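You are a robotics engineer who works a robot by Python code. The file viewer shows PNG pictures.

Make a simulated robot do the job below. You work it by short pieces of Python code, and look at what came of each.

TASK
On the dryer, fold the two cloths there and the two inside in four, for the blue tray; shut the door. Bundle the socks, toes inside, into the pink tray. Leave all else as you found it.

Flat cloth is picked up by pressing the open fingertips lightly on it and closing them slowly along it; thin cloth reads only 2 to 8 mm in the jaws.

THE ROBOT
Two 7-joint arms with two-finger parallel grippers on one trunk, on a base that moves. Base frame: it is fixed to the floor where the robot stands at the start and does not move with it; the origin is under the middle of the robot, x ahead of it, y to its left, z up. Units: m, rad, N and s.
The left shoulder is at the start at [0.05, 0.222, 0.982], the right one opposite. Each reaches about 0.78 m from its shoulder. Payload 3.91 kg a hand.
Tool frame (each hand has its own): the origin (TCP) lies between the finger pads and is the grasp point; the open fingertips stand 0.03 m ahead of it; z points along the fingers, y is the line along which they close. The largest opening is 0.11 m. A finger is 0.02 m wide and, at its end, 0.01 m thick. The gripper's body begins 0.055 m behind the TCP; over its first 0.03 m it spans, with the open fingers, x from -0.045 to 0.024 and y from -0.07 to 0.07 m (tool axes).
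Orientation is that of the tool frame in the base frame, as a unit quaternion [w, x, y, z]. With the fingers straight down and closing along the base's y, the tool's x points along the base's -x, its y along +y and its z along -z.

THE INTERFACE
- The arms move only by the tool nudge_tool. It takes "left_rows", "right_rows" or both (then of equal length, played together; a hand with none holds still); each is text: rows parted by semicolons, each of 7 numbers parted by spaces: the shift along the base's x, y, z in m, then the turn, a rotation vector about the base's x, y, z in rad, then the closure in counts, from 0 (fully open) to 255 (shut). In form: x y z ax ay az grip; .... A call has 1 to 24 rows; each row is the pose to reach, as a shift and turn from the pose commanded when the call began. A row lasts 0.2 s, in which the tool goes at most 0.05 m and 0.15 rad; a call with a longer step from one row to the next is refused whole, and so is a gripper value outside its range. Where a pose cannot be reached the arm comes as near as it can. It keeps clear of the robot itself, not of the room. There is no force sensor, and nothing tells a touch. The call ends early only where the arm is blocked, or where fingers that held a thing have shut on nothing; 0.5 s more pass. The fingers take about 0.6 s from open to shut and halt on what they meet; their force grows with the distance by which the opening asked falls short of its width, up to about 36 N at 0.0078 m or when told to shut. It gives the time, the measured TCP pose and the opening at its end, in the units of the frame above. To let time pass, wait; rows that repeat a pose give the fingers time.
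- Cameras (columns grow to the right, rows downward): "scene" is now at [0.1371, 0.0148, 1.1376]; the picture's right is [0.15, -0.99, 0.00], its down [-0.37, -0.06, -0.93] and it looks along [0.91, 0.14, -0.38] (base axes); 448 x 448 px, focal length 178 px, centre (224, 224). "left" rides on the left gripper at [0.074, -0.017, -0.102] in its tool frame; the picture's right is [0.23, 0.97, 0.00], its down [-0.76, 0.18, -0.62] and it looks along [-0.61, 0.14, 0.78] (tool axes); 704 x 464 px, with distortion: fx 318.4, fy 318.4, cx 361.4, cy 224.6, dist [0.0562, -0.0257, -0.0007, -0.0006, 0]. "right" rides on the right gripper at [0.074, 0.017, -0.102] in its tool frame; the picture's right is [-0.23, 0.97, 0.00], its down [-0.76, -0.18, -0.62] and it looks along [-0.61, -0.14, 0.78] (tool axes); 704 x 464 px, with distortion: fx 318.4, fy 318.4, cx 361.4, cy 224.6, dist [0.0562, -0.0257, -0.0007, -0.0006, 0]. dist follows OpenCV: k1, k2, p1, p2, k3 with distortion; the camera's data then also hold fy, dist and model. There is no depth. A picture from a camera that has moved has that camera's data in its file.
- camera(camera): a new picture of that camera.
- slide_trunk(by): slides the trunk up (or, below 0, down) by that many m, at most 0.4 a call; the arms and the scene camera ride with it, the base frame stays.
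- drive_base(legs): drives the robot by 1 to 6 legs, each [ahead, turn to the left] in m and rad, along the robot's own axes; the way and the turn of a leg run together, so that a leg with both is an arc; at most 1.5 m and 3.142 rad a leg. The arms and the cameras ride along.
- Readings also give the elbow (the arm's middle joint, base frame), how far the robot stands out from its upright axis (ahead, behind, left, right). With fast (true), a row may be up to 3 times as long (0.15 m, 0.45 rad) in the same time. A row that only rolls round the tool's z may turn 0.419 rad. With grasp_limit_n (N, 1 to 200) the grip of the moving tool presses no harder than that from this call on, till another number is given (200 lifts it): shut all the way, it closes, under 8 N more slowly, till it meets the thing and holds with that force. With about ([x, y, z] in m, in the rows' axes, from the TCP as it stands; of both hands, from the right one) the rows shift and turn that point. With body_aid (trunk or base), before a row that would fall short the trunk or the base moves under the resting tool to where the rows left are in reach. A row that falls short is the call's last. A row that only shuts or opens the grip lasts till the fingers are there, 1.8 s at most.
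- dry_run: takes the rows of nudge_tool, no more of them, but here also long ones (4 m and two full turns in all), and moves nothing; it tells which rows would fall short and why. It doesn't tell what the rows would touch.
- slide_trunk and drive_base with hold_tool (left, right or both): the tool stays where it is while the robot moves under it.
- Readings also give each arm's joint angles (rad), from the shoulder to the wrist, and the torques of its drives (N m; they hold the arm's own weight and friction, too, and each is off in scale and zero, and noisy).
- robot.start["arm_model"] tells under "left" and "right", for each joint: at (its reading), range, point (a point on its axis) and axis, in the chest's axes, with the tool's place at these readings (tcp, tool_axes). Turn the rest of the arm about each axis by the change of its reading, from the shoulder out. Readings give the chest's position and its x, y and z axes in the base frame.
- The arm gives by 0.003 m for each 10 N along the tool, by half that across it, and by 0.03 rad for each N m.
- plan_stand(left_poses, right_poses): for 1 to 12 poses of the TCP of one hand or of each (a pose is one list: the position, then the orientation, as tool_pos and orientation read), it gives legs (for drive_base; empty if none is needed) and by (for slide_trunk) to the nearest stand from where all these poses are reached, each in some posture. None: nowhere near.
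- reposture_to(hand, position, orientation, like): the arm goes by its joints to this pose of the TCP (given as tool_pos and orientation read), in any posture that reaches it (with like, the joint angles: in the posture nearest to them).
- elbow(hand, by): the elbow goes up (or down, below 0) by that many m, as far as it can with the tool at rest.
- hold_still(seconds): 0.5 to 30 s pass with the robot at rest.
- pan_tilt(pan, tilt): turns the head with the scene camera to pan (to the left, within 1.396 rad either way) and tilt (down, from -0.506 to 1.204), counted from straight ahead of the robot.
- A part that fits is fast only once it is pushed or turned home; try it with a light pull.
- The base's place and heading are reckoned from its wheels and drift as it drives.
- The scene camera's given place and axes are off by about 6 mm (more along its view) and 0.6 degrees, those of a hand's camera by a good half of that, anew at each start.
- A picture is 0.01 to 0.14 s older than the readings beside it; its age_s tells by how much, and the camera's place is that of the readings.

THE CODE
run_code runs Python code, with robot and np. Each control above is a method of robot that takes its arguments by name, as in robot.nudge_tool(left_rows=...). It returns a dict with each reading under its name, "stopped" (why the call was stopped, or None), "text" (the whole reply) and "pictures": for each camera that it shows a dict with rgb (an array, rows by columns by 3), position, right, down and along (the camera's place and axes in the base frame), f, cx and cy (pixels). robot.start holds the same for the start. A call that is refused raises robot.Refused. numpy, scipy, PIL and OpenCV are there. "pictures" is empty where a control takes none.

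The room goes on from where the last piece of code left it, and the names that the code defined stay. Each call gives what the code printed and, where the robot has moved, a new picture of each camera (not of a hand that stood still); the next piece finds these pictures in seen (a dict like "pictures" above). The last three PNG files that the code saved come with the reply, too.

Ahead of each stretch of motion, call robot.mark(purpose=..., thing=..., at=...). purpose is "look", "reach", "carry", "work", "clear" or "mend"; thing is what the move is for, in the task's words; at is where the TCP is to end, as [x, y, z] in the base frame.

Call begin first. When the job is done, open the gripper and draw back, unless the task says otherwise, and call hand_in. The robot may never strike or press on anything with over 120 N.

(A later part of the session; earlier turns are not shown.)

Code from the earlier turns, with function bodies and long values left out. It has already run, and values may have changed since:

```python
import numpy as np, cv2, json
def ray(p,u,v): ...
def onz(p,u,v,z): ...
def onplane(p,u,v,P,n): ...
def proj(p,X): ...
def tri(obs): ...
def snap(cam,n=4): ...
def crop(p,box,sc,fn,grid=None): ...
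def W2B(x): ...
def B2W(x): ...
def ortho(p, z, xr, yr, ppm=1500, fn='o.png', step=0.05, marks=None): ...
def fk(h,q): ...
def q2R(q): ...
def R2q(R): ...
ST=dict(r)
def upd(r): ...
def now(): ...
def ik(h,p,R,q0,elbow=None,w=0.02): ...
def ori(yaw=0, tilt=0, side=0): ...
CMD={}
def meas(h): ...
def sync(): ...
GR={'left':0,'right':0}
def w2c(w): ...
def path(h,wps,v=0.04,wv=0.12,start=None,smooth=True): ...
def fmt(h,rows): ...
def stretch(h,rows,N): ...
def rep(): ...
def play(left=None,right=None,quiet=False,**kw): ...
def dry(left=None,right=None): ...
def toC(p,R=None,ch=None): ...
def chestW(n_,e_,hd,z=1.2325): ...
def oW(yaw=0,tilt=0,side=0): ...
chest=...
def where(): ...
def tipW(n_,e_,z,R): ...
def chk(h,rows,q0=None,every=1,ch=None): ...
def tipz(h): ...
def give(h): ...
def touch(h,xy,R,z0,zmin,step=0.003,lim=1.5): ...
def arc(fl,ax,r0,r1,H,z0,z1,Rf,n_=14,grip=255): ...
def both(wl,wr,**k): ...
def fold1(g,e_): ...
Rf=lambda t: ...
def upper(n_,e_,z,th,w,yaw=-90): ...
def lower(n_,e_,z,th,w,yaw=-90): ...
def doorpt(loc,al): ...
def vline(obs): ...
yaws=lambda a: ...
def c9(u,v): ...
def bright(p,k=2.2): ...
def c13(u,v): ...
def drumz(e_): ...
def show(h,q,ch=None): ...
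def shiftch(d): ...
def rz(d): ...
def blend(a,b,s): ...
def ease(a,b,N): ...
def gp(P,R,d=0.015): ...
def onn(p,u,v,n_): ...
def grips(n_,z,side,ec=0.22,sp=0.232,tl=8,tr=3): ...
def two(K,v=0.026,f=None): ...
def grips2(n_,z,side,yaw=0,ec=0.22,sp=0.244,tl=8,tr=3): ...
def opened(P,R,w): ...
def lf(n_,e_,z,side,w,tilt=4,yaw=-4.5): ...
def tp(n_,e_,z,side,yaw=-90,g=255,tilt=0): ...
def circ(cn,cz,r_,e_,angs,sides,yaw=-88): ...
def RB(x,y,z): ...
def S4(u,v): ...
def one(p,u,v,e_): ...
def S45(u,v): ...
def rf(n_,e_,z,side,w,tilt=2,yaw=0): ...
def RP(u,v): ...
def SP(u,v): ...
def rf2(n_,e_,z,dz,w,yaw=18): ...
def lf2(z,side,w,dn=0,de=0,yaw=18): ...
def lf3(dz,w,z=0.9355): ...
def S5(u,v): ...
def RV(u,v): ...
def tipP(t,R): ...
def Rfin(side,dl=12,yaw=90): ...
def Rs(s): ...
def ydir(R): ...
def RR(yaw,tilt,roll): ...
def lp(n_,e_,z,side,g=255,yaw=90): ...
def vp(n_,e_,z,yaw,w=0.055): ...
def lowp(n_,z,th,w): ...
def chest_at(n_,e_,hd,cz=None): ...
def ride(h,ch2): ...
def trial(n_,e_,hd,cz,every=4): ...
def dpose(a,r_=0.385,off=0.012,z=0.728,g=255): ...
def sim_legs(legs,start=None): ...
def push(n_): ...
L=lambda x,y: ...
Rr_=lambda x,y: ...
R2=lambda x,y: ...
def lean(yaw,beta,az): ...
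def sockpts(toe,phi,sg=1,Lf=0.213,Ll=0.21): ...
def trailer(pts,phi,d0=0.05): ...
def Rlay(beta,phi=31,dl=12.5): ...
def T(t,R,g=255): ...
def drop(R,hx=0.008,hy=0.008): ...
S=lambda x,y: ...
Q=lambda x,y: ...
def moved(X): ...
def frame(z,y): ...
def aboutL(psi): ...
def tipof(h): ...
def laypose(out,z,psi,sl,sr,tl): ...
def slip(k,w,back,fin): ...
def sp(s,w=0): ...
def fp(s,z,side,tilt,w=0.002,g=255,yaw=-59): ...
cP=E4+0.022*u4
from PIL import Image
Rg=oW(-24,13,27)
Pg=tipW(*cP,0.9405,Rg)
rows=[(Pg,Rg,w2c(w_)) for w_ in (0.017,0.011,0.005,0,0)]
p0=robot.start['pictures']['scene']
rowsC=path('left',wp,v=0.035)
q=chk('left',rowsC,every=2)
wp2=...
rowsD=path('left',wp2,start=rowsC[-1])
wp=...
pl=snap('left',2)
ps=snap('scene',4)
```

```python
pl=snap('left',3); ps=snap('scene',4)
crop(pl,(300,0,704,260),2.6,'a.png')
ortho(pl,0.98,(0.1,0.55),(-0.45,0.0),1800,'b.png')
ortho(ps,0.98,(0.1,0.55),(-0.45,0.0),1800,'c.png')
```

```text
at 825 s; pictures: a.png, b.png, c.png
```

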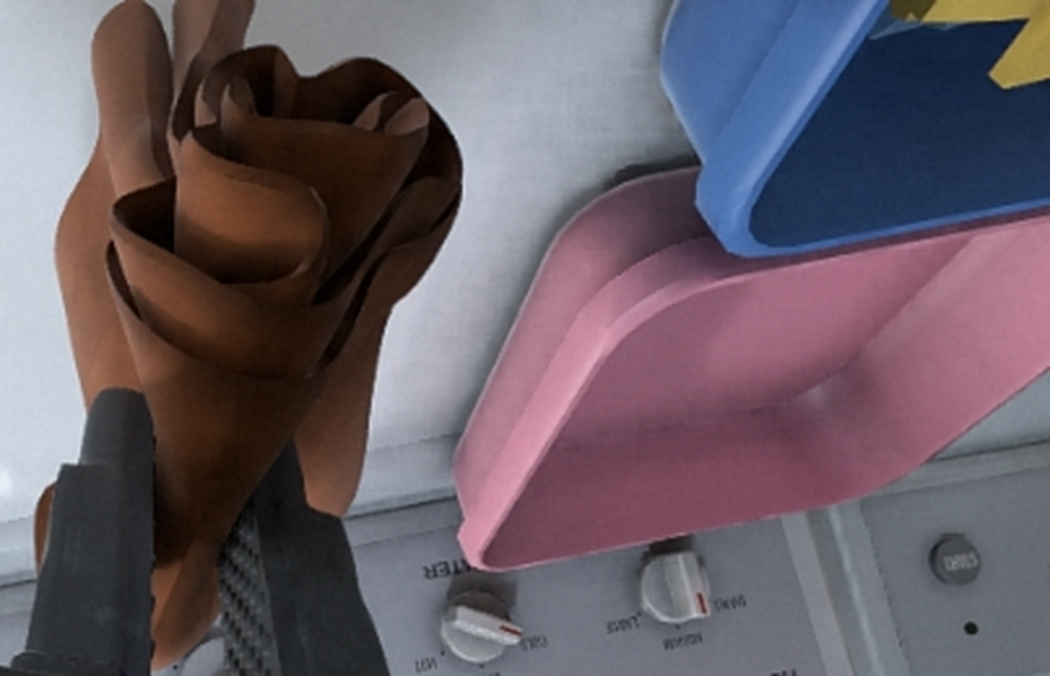

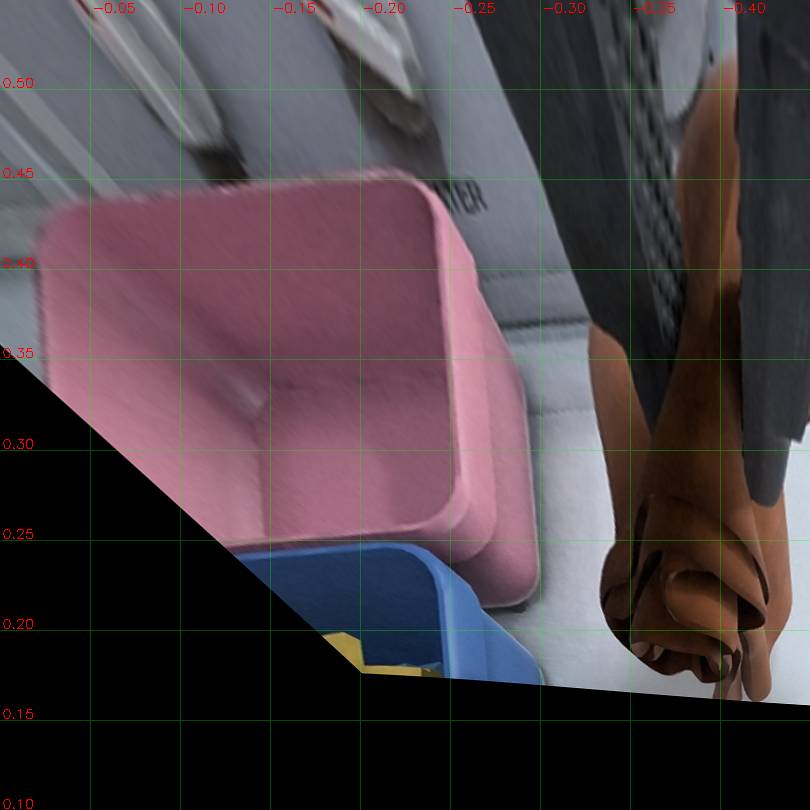

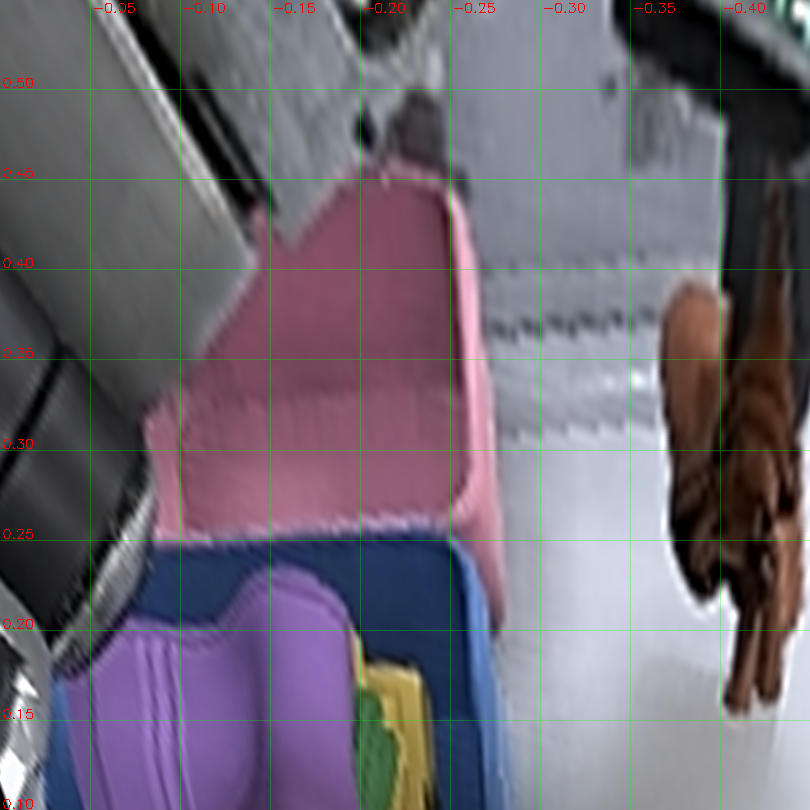

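```python
crop(ps,(135,150,185,205),16,'b.png')
for nm,a,b in (('outer cuff',(350,1),(166.8,195.0)),('roll bottom',(440,24),(153.5,186.8)),('heel far',(426,196),(148.5,162.5))):
    X,e_=tri([(pl,*a),(ps,*b)]); P,R=meas('left')
    print(nm,B2W(X).round(3),np.round(e_,4),'rel tip',(B2W(X)-B2W(P+0.03*R[:,2])).round(3))
print(where() if where.__code__.co_argcount==0 else '')
```

```text
outer cuff [ 0.159 -0.424  0.982] [0.0027 0.0027] rel tip [-0.032  0.006 -0.082]
roll bottom [ 0.14  -0.397  1.035] [0.0012 0.0012] rel tip [-0.05   0.032 -0.029]
heel far [ 0.189 -0.403  1.082] [0.0017 0.0017] rel tip [-0.001  0.026  0.018]
base [-0.4407 -0.4026  0.    ] -19.9228217179515 chest z 1.2393
None
at 825 s; pictures: b.png
```

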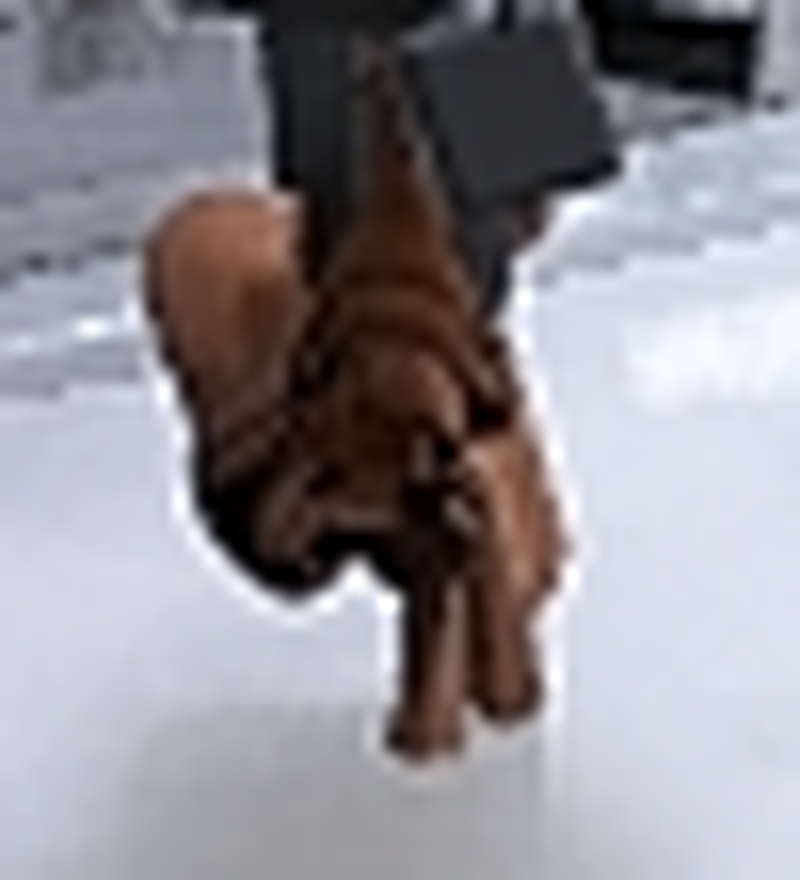

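```python
def clear_pts(P,R):
    pts={'cam':[0.074,-0.017,-0.102],'b1':[0.024,-0.07,-0.055],'b2':[0.024,0.07,-0.055],'b3':[-0.045,-0.07,-0.055],'b4':[-0.045,0.07,-0.055]}
    return {k:B2W(P+R@np.array(v)).round(3).tolist() for k,v in pts.items()}
wp=[T((0.25,-0.39,1.10),oW(-12,23,14)),T((0.32,-0.29,1.105),oW(-4,22,12)),T((0.345,-0.18,1.105),oW(2,20,10)),T((0.348,-0.095,1.10),oW(4,19,10))+(0.025,)]
rowsC=path('left',wp,v=0.035)
q=chk('left',rowsC,every=3)
dry(left=rowsC)
c_,Rc_=chest(); dz=-0.07
ch2=(c_+[0,0,dz],Rc_)
st=(rowsC[-1][0]+[0,0,dz],rowsC[-1][1],255)
wp2=[T((0.348,-0.103,1.012),oW(4,18,11))+(0.012,),T((0.348,-0.135,0.98),oW(4,17,15))+(0.012,),T((0.348,-0.165,0.95),oW(4,16,18))+(0.012,)]
rowsD=path('left',wp2,start=st)
chk('left',rowsD,q0=q,every=2,ch=ch2)
print(clear_pts(*rowsD[-1][:2]))
```

```text
0 [ 0.198 -0.422  1.103] [ 1.39  0.4  -1.13  1.23  0.8  -1.79  0.77] err 0.0000 0.000 elb [-0.02 -0.21  1.2 ]
3 [ 0.255 -0.37   1.128] [ 1.47  0.43 -1.1   1.    0.81 -1.69  0.62] err 0.0000 0.000 elb [-0.02 -0.21  1.22]
6 [ 0.309 -0.295  1.132] [ 1.55  0.41 -1.09  0.6   0.81 -1.55  0.42] err 0.0000 0.000 elb [-0.02 -0.21  1.24]
9 [ 0.328 -0.213  1.133] [ 1.65  0.36 -1.07  0.17  0.82 -1.41  0.18] err 0.0001 0.000 elb [-0.02 -0.23  1.27]
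10 [ 0.335 -0.186  1.133] [ 1.66  0.39 -1.05  0.14  0.81 -1.38  0.14] err 0.0044 0.020 elb [-0.02 -0.22  1.27]
11 [ 0.336 -0.164  1.132] [ 1.65  0.43 -1.02  0.14  0.8  -1.37  0.11] err 0.0054 0.025 elb [-0.02 -0.21  1.27]
12 [ 0.337 -0.143  1.13 ] [ 1.65  0.46 -0.99  0.14  0.77 -1.36  0.09] err 0.0069 0.032 elb [-0.02 -0.2   1.27]
13 [ 0.338 -0.122  1.129] [ 1.65  0.49 -0.96  0.14  0.75 -1.35  0.06] err 0.0088 0.040 elb [-0.02 -0.19  1.27]
14 [ 0.339 -0.101  1.128] [ 1.64  0.53 -0.92  0.14  0.72 -1.34  0.03] err 0.0110 0.050 elb [-0.02 -0.18  1.27]
left hand would fall short: row 11, 12, 13, 14, 15 (row 11: the arm is stretched; short by 0.025 m and 0.017 rad; no clear posture reaches the last pose from here; it does with the base 0.1 m ahead and 0.0 to the left; it does with the tool turned by [-0.262, -0.454, -0.087] rad about the base axes; with body_aid the robot looks for a place from which the rows are in reach)
0 [ 0.339 -0.105  1.049] [ 1.62  0.51 -0.88  0.14  0.67 -1.34  0.04] err 0.0113 0.051 elb [-0.02 -0.18  1.2 ]
1 [ 0.339 -0.109  1.04 ] [ 1.6   0.5  -0.85  0.14  0.64 -1.33  0.05] err 0.0116 0.053 elb [-0.02 -0.18  1.19]
2 [ 0.34  -0.118  1.032] [ 1.59  0.48 -0.81  0.14  0.59 -1.33  0.08] err 0.0114 0.052 elb [-0.02 -0.19  1.19]
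3 [ 0.34  -0.126  1.024] [ 1.57  0.46 -0.78  0.14  0.54 -1.33  0.1 ] err 0.0115 0.052 elb [-0.02 -0.19  1.18]
4 [ 0.34  -0.135  1.016] [ 1.55  0.44 -0.75  0.14  0.49 -1.32  0.12] err 0.0117 0.053 elb [-0.02 -0.2   1.18]
5 [ 0.34  -0.143  1.008] [ 1.54  0.42 -0.71  0.14  0.43 -1.32  0.15] err 0.0121 0.055 elb [-0.02 -0.2   1.17]
6 [ 0.34  -0.151  1.   ] [ 1.52  0.4  -0.67  0.14  0.38 -1.32  0.16] err 0.0127 0.057 elb [-0.02 -0.21  1.17]
7 [ 0.34  -0.159  0.993] [ 1.5   0.39 -0.63  0.14  0.33 -1.32  0.18] err 0.0134 0.060 elb [-0.02 -0.21  1.17]
8 [ 0.341 -0.167  0.985] [ 1.49  0.37 -0.58  0.14  0.27 -1.31  0.2 ] err 0.0142 0.064 elb [-0.02 -0.22  1.16]
9 [ 0.341 -0.175  0.977] [ 1.47  0.35 -0.54  0.14  0.21 -1.31  0.22] err 0.0152 0.068 elb [-0.02 -0.22  1.16]
{'cam': [0.248, -0.229, 1.045], 'b1': [0.315, -0.26, 1.0], 'b2': [0.294, -0.128, 1.042], 'b3': [0.381, -0.256, 1.019], 'b4': [0.36, -0.124, 1.061]}
at 825 s; pictures: scene
```

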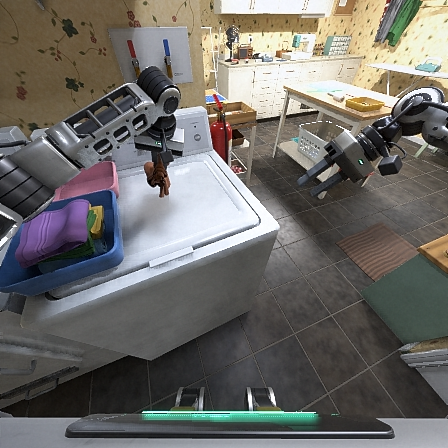

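```python
def onz(p,u,v,z):
    o,d=ray(p,u,v); return B2W(o+d*(z-o[2])/d[2])
for uv in ((151,359),(200,336),(248,312)): print('washer foot',onz(ps,*uv,0.0).round(3), onz(ps,*uv,0.03).round(3))
print('front top',[onz(ps,*uv,0.915).round(3) for uv in ((22,322),(150,280),(278,229))])
x,y,h=sim_legs([[0.045,0]])
ch2=chest_at(x,y,np.degrees(h))
st=(CMD['left'][0]+W2B([x,y,0])-W2B([-0.4407,-0.4026,0]),CMD['left'][1],255)
wp=[T((0.285,-0.39,1.10),oW(-12,23,14)),T((0.33,-0.29,1.105),oW(-4,23,12)),T((0.345,-0.18,1.10),oW(2,22,10)),T((0.348,-0.11,1.07),oW(4,21,10))+(0.025,),T((0.348,-0.095,1.03),oW(4,21,10))+(0.02,),
 T((0.348,-0.103,1.012),oW(4,20,11))+(0.012,),T((0.348,-0.135,0.98),oW(4,20,15))+(0.012,),T((0.348,-0.165,0.95),oW(4,20,18))+(0.012,)]
rowsC=path('left',wp,v=0.035,start=st)
q=chk('left',rowsC,every=3,ch=ch2)
print(clear_pts(*rowsC[-1][:2]))
```

```text
washer foot [-0.087 -0.062  0.   ] [-0.092 -0.071  0.03 ]
washer foot [-0.072 -0.373  0.   ] [-0.078 -0.374  0.03 ]
washer foot [-0.047 -0.728  0.   ] [-0.053 -0.722  0.03 ]
front top [array([-0.085, -0.061,  0.915]), array([-0.082, -0.334,  0.915]), array([-0.046, -0.732,  0.915])]
-0.398 -0.418 -19.9
0 [ 0.237 -0.432  1.103] [ 1.38  0.42 -1.13  1.26  0.81 -1.8   0.77] err 0.0000 0.000 elb [ 0.02 -0.22  1.2 ]
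3 [ 0.284 -0.37   1.128] [ 1.43  0.51 -1.08  1.14  0.82 -1.73  0.66] err 0.0000 0.000 elb [ 0.02 -0.2   1.21]
6 [ 0.318 -0.295  1.132] [ 1.45  0.6  -1.06  1.    0.83 -1.67  0.56] err 0.0000 0.000 elb [ 0.02 -0.17  1.22]
9 [ 0.33  -0.213  1.129] [ 1.45  0.72 -1.02  0.94  0.86 -1.62  0.47] err 0.0000 0.000 elb [ 0.01 -0.14  1.22]
12 [ 0.336 -0.151  1.112] [ 1.42  0.8  -1.01  0.86  0.88 -1.55  0.38] err 0.0000 0.000 elb [-0.   -0.11  1.22]
15 [ 0.338 -0.111  1.084] [ 1.38  0.84 -1.    0.79  0.9  -1.47  0.31] err 0.0000 0.000 elb [-0.01 -0.1   1.21]
18 [ 0.338 -0.105  1.049] [ 1.31  0.83 -1.    0.77  0.9  -1.41  0.32] err 0.0000 0.000 elb [-0.01 -0.1   1.2 ]
21 [ 0.339 -0.126  1.023] [ 1.28  0.78 -1.04  0.76  0.86 -1.39  0.39] err 0.0000 0.000 elb [-0.   -0.12  1.19]
24 [ 0.339 -0.151  1.   ] [ 1.26  0.71 -1.07  0.74  0.81 -1.38  0.47] err 0.0000 0.000 elb [-0.   -0.14  1.18]
27 [ 0.339 -0.175  0.977] [ 1.24  0.63 -1.11  0.68  0.76 -1.36  0.53] err 0.0000 0.000 elb [ 0.   -0.16  1.17]
{'cam': [0.242, -0.23, 1.038], 'b1': [0.312, -0.261, 0.997], 'b2': [0.288, -0.129, 1.038], 'b3': [0.376, -0.256, 1.021], 'b4': [0.352, -0.124, 1.062]}
at 825 s; pictures: none, as the robot has not moved
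```

```python
r=upd(robot.drive_base(legs=[[0.04,0]])); print(r['stopped']); sync(); where(); rep()
assert not r['stopped']
wp=[T((0.285,-0.39,1.10),oW(-12,23,14)),T((0.33,-0.29,1.105),oW(-4,23,12)),T((0.345,-0.18,1.10),oW(2,22,10))+(0.03,),T((0.348,-0.115,1.075),oW(4,21,10))+(0.02,),T((0.348,-0.097,1.045),oW(4,21,10))+(0.012,)]
rowsC=path('left',wp,v=0.03)
r=dry(left=rowsC); assert 'every row' in r['text']
play(left=rowsC)
pl=snap('left',2); Image.fromarray(pl['rgb']).save('a.png')
ps=snap('scene',4); crop(ps,(40,110,160,230),8,'b.png')
```

```text
None
base [-0.4035 -0.4177  0.    ] -19.98011749746458 chest z 1.2393
left W [ 0.214  -0.4478  1.0908] err(mm) [0. 0. 0.] rot [0. 0. 0.] w 0.014 elb [ 0.012 -0.231  1.188] 
   q [1.36, 0.389, -1.141, 1.3, 0.801, -1.819, 0.812] tau [15.63, -0.45, 5.05, 2.26, -0.57, -0.1, -0.04]
right W [-0.0233 -0.7931  1.0908] err(mm) [0. 0. 0.] rot [0. 0. 0.] w 0.0502 elb [-0.354 -0.931  1.222] 
   q [1.45, 1.011, -1.401, 1.532, -1.051, 1.299, -2.806] tau [7.95, 1.14, 5.33, 0.97, 0.45, -0.37, 0.15]
every row is in reach
left W [ 0.3382 -0.1029  1.0724] err(mm) [ 0.4  0.  -0.2] rot [-0.   0.2 -0.1] w 0.0135 elb [-0.01  -0.109  1.205] 
   q [1.361, 0.806, -0.962, 0.714, 0.871, -1.438, 0.269] tau [13.98, 2.02, 3.24, 2.69, -0.3, 0.2, 0.04]
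right W [-0.0227 -0.7932  1.0905] err(mm) [ 0.6 -0.  -0.3] rot [ 0.1  0.1 -0.1] w 0.0502 elb [-0.353 -0.931  1.222] 
   q [1.45, 1.011, -1.401, 1.532, -1.051, 1.299, -2.806] tau [7.99, 1.02, 5.3, 0.96, 0.45, -0.35, 0.14]
at 831 s; pictures: scene, right, left, a.png, b.png
```

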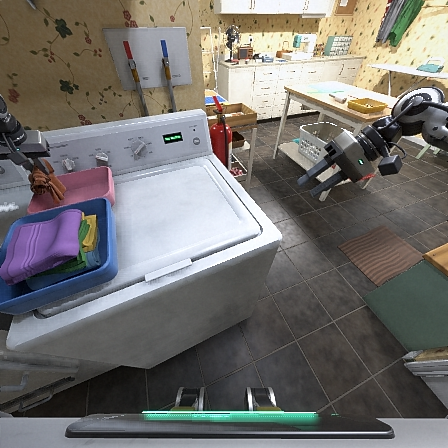

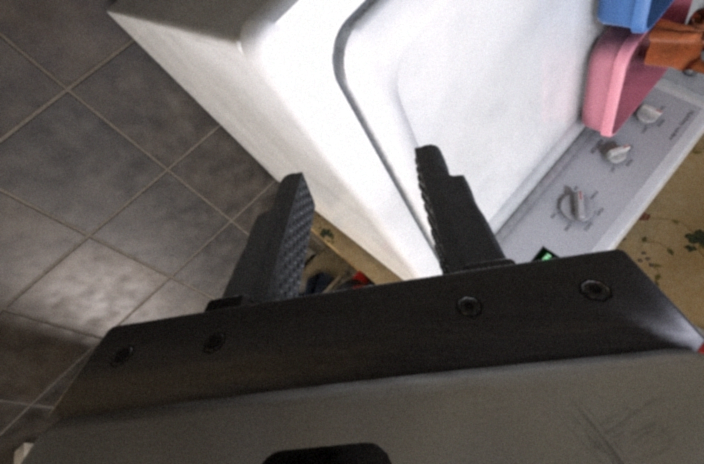

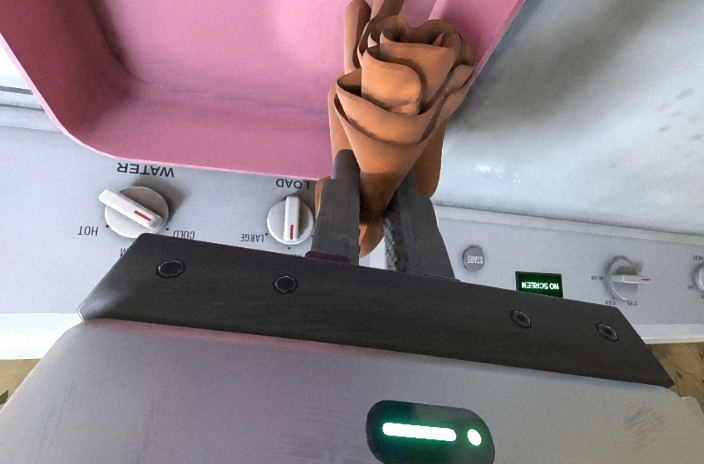

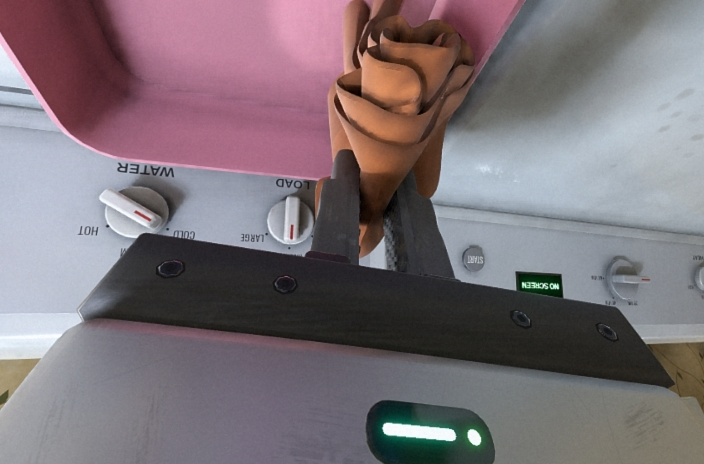

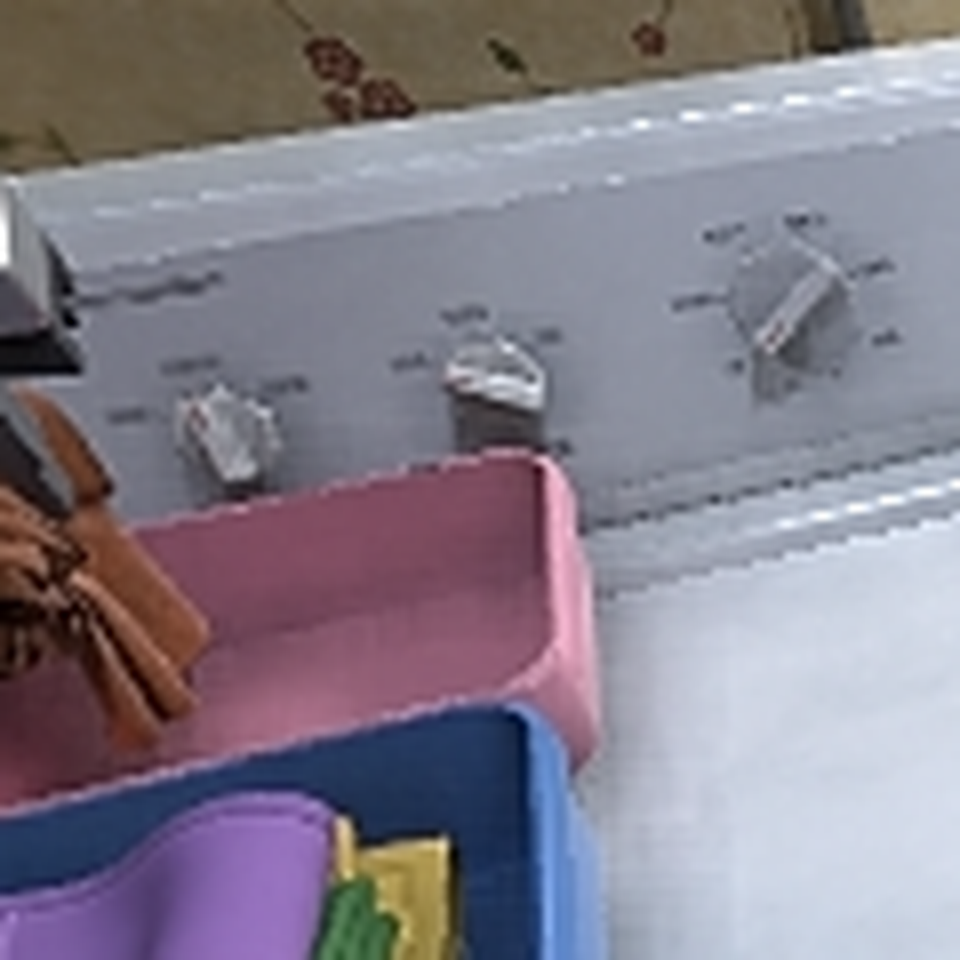

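```python
pl=snap('left',3); ps=snap('scene',4)
ortho(pl,0.98,(0.2,0.5),(-0.3,0.05),2000,'a.png')
ortho(pl,0.935,(0.2,0.5),(-0.3,0.05),2000,'b.png')
crop(ps,(15,150,125,230),9,'c.png')
print(onz(pl,133,93,0.935).round(3), onz(ps,40+535/8,110+565/8,0.935).round(3))
for a,b in (((356,0),(40+185/8,110+712/8)),):
    X,e_=tri([(pl,*a),(ps,*b)]); print(B2W(X).round(3),e_)
X,e_=tri([(pl,250,112),(ps,40+400/8,110+600/8)]); print(B2W(X).round(3),e_)
for z in (0.925,0.935,0.945): print(z,[onz(pl,*uv,z).round(3)[:2] for uv in ((160,102),(310,122))],[onz(ps,40+u/8,110+v/8,z).round(3)[:2] for u,v in ((260,632),(500,573))])
```

```text
[ 0.433 -0.228  0.935] [ 0.426 -0.226  0.935]
[ 0.319 -0.107  0.96 ] [0.0029841298623115515, 0.0029841298623115974]
[ 0.447 -0.153  0.916] [0.001672040214810989, 0.0016720402148110612]
0.925 [array([ 0.446, -0.216]), array([ 0.433, -0.104])] [array([ 0.429, -0.1  ]), array([ 0.442, -0.204])]
0.935 [array([ 0.436, -0.212]), array([ 0.424, -0.106])] [array([ 0.412, -0.108]), array([ 0.425, -0.21 ])]
0.945 [array([ 0.426, -0.209]), array([ 0.415, -0.108])] [array([ 0.395, -0.116]), array([ 0.408, -0.216])]
at 831 s; pictures: a.png, b.png, c.png
```

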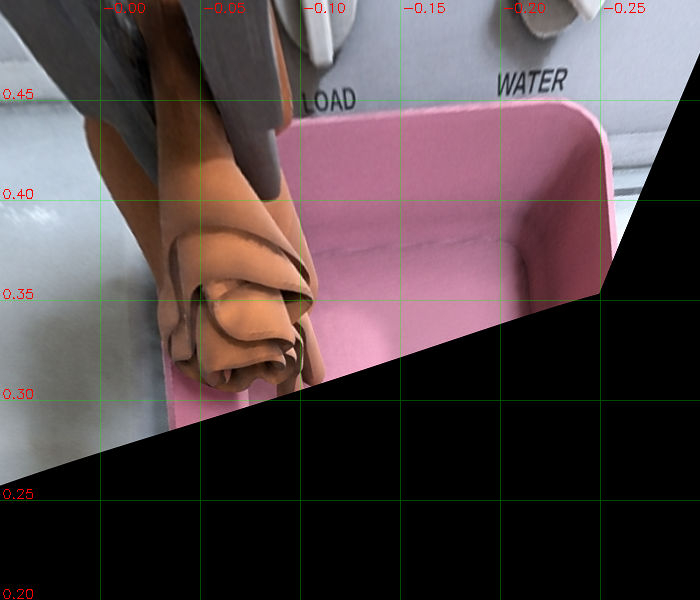

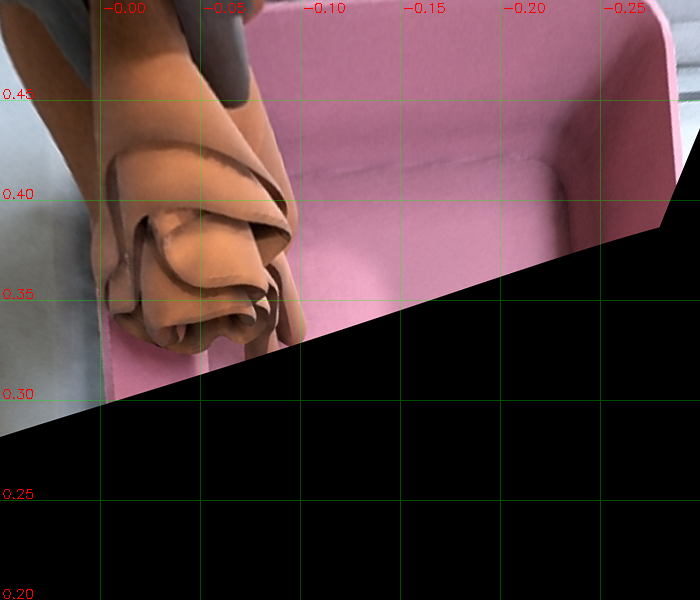

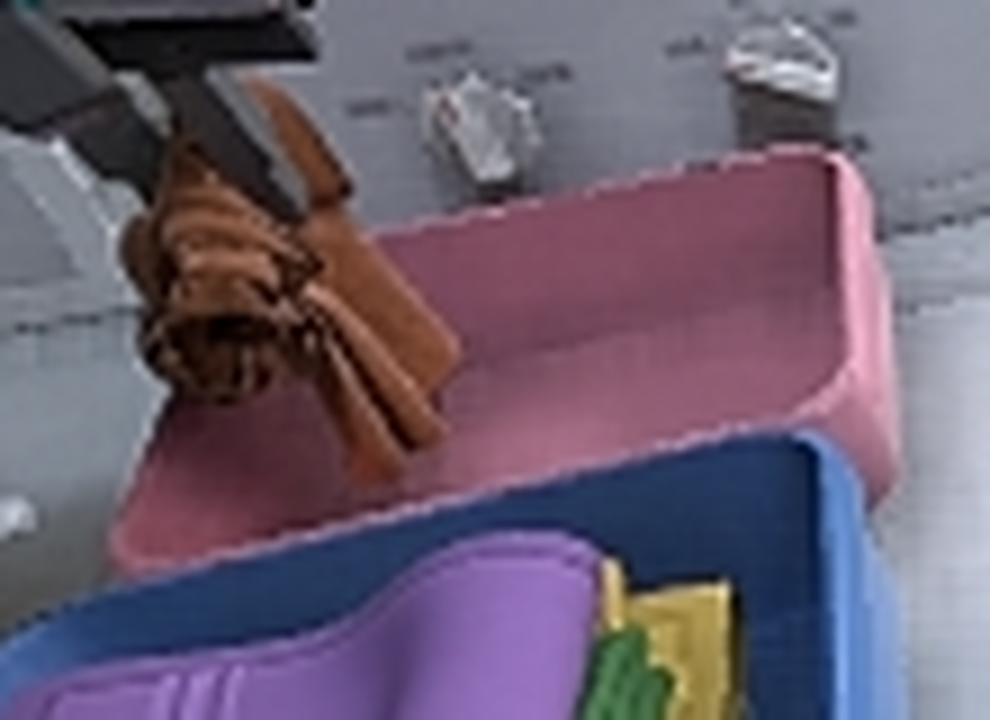

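```python
wp=[T((0.348,-0.088,1.024),oW(4,20,11))+(0.012,),T((0.348,-0.110,1.010),oW(4,20,13))+(0.009,),T((0.348,-0.140,0.988),oW(4,20,16))+(0.009,),T((0.348,-0.160,0.968),oW(4,20,18))+(0.009,)]
rowsD=path('left',wp)
r=dry(left=rowsD); assert 'every row' in r['text']
play(left=rowsD)
pl=snap('left',2); Image.fromarray(pl['rgb']).save('a.png')
ps=snap('scene',4); crop(ps,(15,140,125,230),9,'c.png')
```

```text
every row is in reach
left W [ 0.3392 -0.1696  0.9943] err(mm) [ 0.3  0.3 -0.5] rot [-0.1  0.1  0. ] w 0.0135 elb [ 0.002 -0.163  1.173] 
   q [1.267, 0.611, -1.04, 0.632, 0.721, -1.381, 0.471] tau [15.72, 0.89, 3.13, 2.17, -0.57, 0.02, -0.02]
right W [-0.0228 -0.7934  1.0905] err(mm) [ 0.5 -0.2 -0.3] rot [ 0.1  0.1 -0.1] w 0.0502 elb [-0.353 -0.931  1.222] 
   q [1.45, 1.011, -1.401, 1.532, -1.051, 1.299, -2.806] tau [8.05, 1.15, 5.3, 0.88, 0.46, -0.35, 0.14]
at 834 s; pictures: scene, left, a.png, c.png
```

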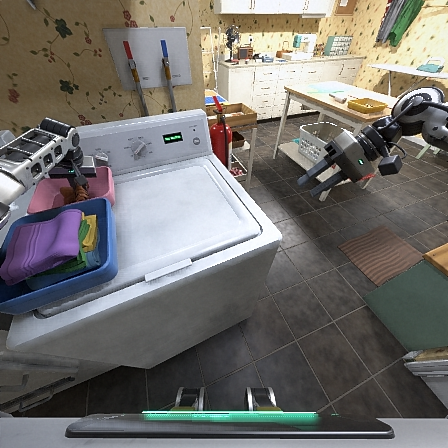

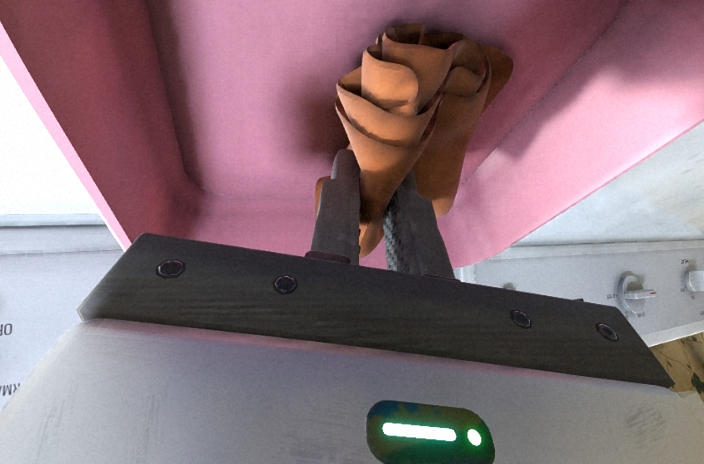

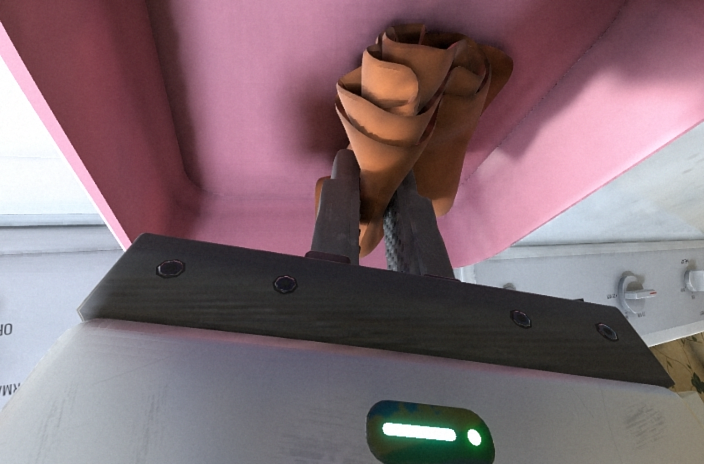

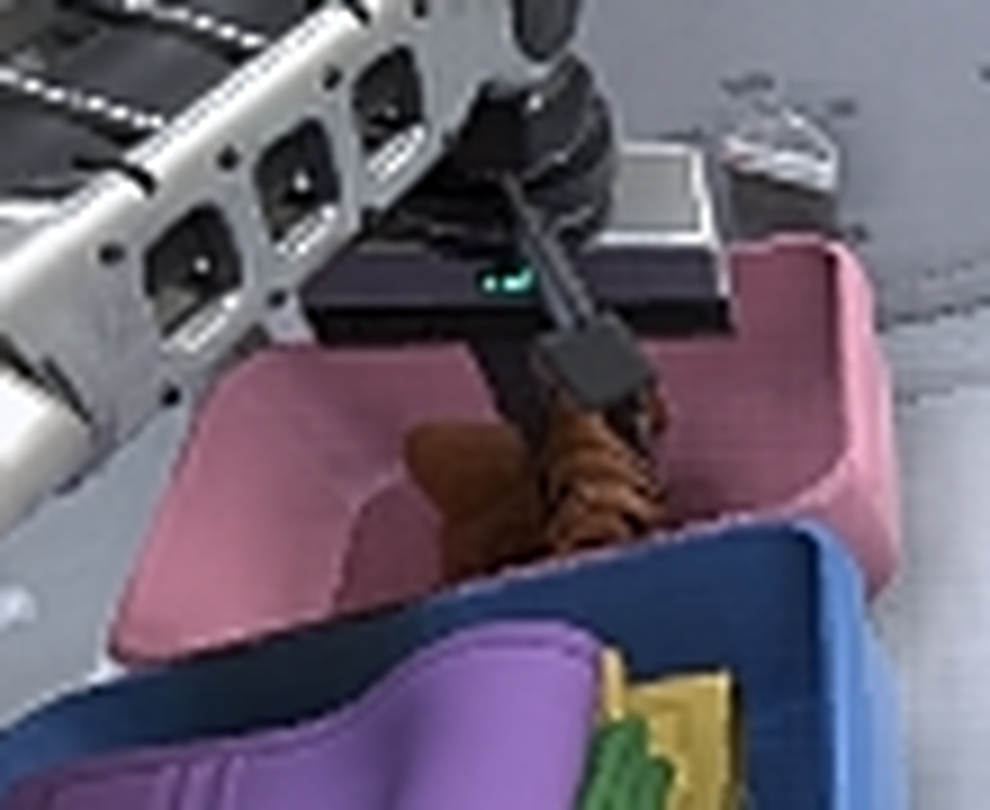

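```python
Rf=oW(4,20,18)
play(left=path('left',[T((0.348,-0.168,0.950),Rf)+(0.007,)]),quiet=True)
print('give',give('left'),ST['left_joint torques'],ST['left_width'])
assert give('left')<2.5
P=CMD['left'][0]; w0=ST['left_width']
robot.mark(purpose='clear',thing='bundle of socks',at=list(map(float,P-0.09*Rf[:,2])))
rows=[(P+[0,0,0.0008*i],Rf,w2c(w_)) for i,w_ in enumerate((0.014,0.020,0.027,0.034,0.041,0.048,0.050))]
play(left=rows)
pl=snap('left',1); Image.fromarray(pl['rgb']).save('a.png')
P=CMD['left'][0]
play(left=path('left',[(P-0.045*Rf[:,2],Rf,None,0.009),(P-0.085*Rf[:,2]+[0,0,0.01],Rf,None,0.018)]))
pl=snap('left',2); Image.fromarray(pl['rgb']).save('b.png')
ps=snap('scene',4); crop(ps,(15,140,125,230),9,'c.png')
```

```text
give 1.4889762906128423 [12.94, 1.94, 1.86, 2.19, -0.21, -0.17, 0.08] 0.0135
left W [ 0.3393 -0.1786  0.981 ] err(mm) [ 0.4 -0.6 -0.6] rot [-0.1  0.1 -0.2] w 0.0508 elb [ 0.003 -0.169  1.171] 
   q [1.265, 0.59, -1.1, 0.607, 0.754, -1.346, 0.497] tau [15.35, 2.23, 2.76, 2.29, -0.55, -0.04, -0.13]
right W [-0.0228 -0.7934  1.0905] err(mm) [ 0.5 -0.2 -0.3] rot [ 0.1  0.1 -0.1] w 0.0502 elb [-0.353 -0.931  1.222] 
   q [1.45, 1.011, -1.401, 1.532, -1.051, 1.299, -2.806] tau [7.98, 1.21, 5.28, 0.9, 0.45, -0.36, 0.13]
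left W [ 0.3131 -0.2054  1.0672] err(mm) [-0.1  0.7 -0.4] rot [-0.  0. -0.] w 0.0508 elb [-0.    -0.141  1.193] 
   q [1.335, 0.691, -1.059, 0.948, 0.756, -1.635, 0.595] tau [15.26, 0.42, 4.23, 1.98, -0.55, 0.02, -0.22]
right W [-0.0229 -0.7933  1.0905] err(mm) [ 0.5 -0.1 -0.3] rot [ 0.1  0.1 -0.1] w 0.0502 elb [-0.353 -0.931  1.222] 
   q [1.45, 1.011, -1.401, 1.532, -1.051, 1.299, -2.806] tau [8.08, 1.27, 5.3, 1.06, 0.44, -0.36, 0.15]
at 845 s; pictures: scene, left, a.png, b.png, c.png
```

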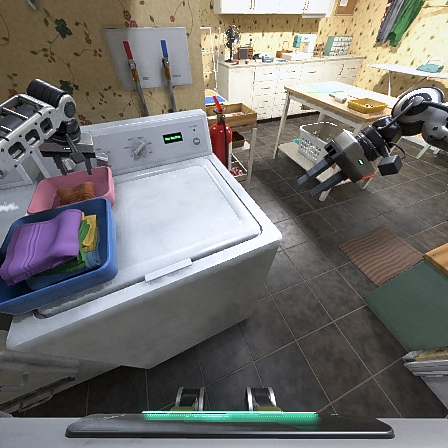

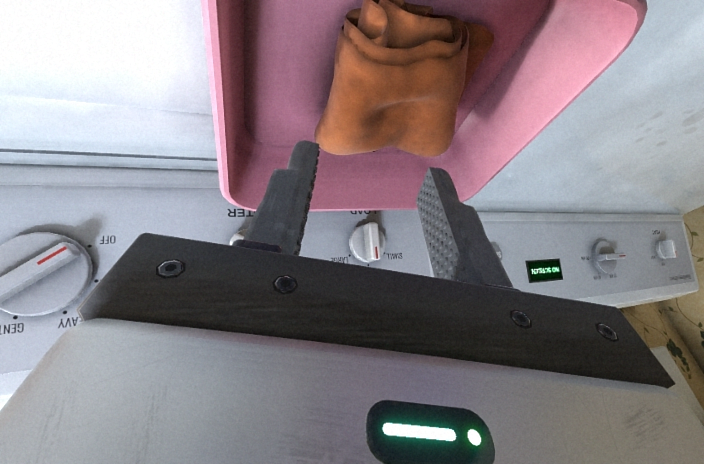

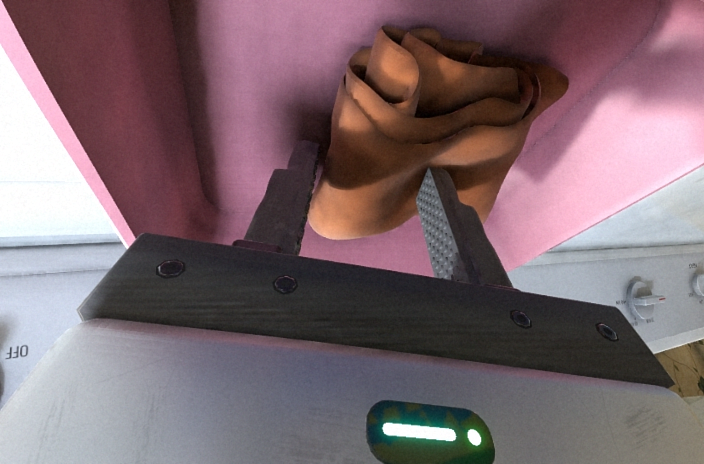

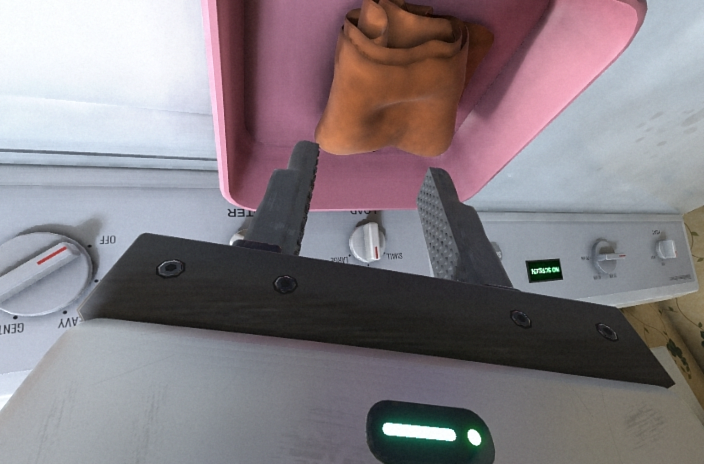

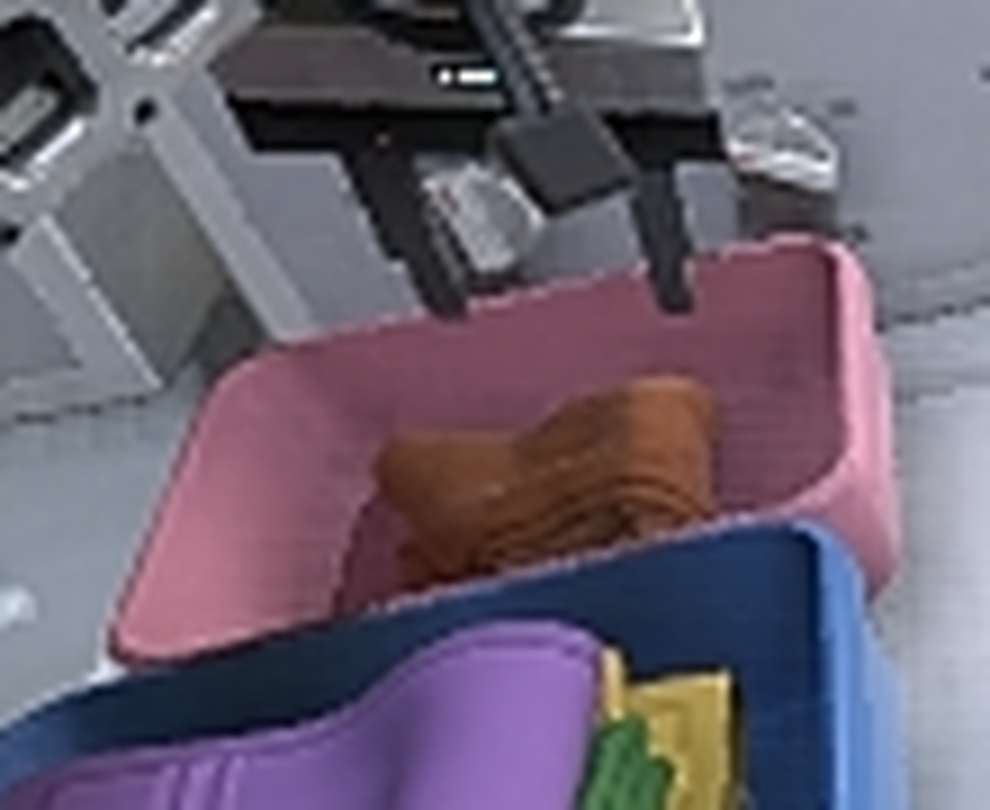

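```python
Re=oW(0,2,0)
wp=[T((0.27,-0.19,1.11),oW(3,17,12),70),T((0.15,-0.17,1.16),oW(0,8,4),0),T((0.02,-0.16,1.18),Re,0)]
robot.mark(purpose='clear',thing='trays',at=list(map(float,wp[-1][0])))
rows=path('left',wp,v=0.04)
chk('left',rows,every=3)
r=dry(left=rows); assert 'every row' in r['text']
play(left=rows)
pl=snap('left',3); Image.fromarray(pl['rgb']).resize((1408,928),Image.BICUBIC).save('b.png')
ps=snap('scene',4); crop(ps,(0,150,150,330),6,'c.png')
```

```text
0 [ 0.296 -0.203  1.091] [ 1.34  0.76 -1.03  1.07  0.81 -1.72  0.6 ] err 0.0000 0.000 elb [-0.01 -0.12  1.2 ]
3 [ 0.233 -0.191  1.151] [ 1.36  0.94 -0.91  1.38  1.01 -1.93  0.63] err 0.0000 0.000 elb [-0.03 -0.07  1.21]
6 [ 0.146 -0.172  1.19 ] [ 1.53  1.2  -1.06  1.65  1.43 -2.    0.74] err 0.0000 0.000 elb [-0.07 -0.01  1.24]
9 [ 0.051 -0.163  1.205] [ 1.96  1.43 -1.44  1.95  1.76 -2.    0.91] err 0.0000 0.000 elb [-0.13  0.03  1.26]
10 [ 0.019 -0.16   1.21 ] [ 2.49  1.49 -1.94  2.04  1.87 -2.    0.95] err 0.0000 0.000 elb [-0.15  0.04  1.27]
every row is in reach
left W [ 0.0191 -0.1604  1.2095] err(mm) [ 0.2 -0.4 -0.5] rot [ 0.1 -0.1  0.1] w 0.1096 elb [-0.147  0.038  1.266] 
   q [2.299, 1.487, -1.745, 2.037, 1.861, -2.012, 0.956] tau [5.26, -7.57, 5.22, -1.02, -0.1, -0.06, -0.16]
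right W [-0.0229 -0.7933  1.0904] err(mm) [ 0.5 -0.1 -0.4] rot [ 0.1  0.1 -0.1] w 0.0502 elb [-0.353 -0.931  1.222] 
   q [1.45, 1.011, -1.401, 1.532, -1.051, 1.299, -2.806] tau [8.37, 1.53, 5.26, 1.09, 0.43, -0.35, 0.16]
at 848 s; pictures: scene, left, b.png, c.png
```

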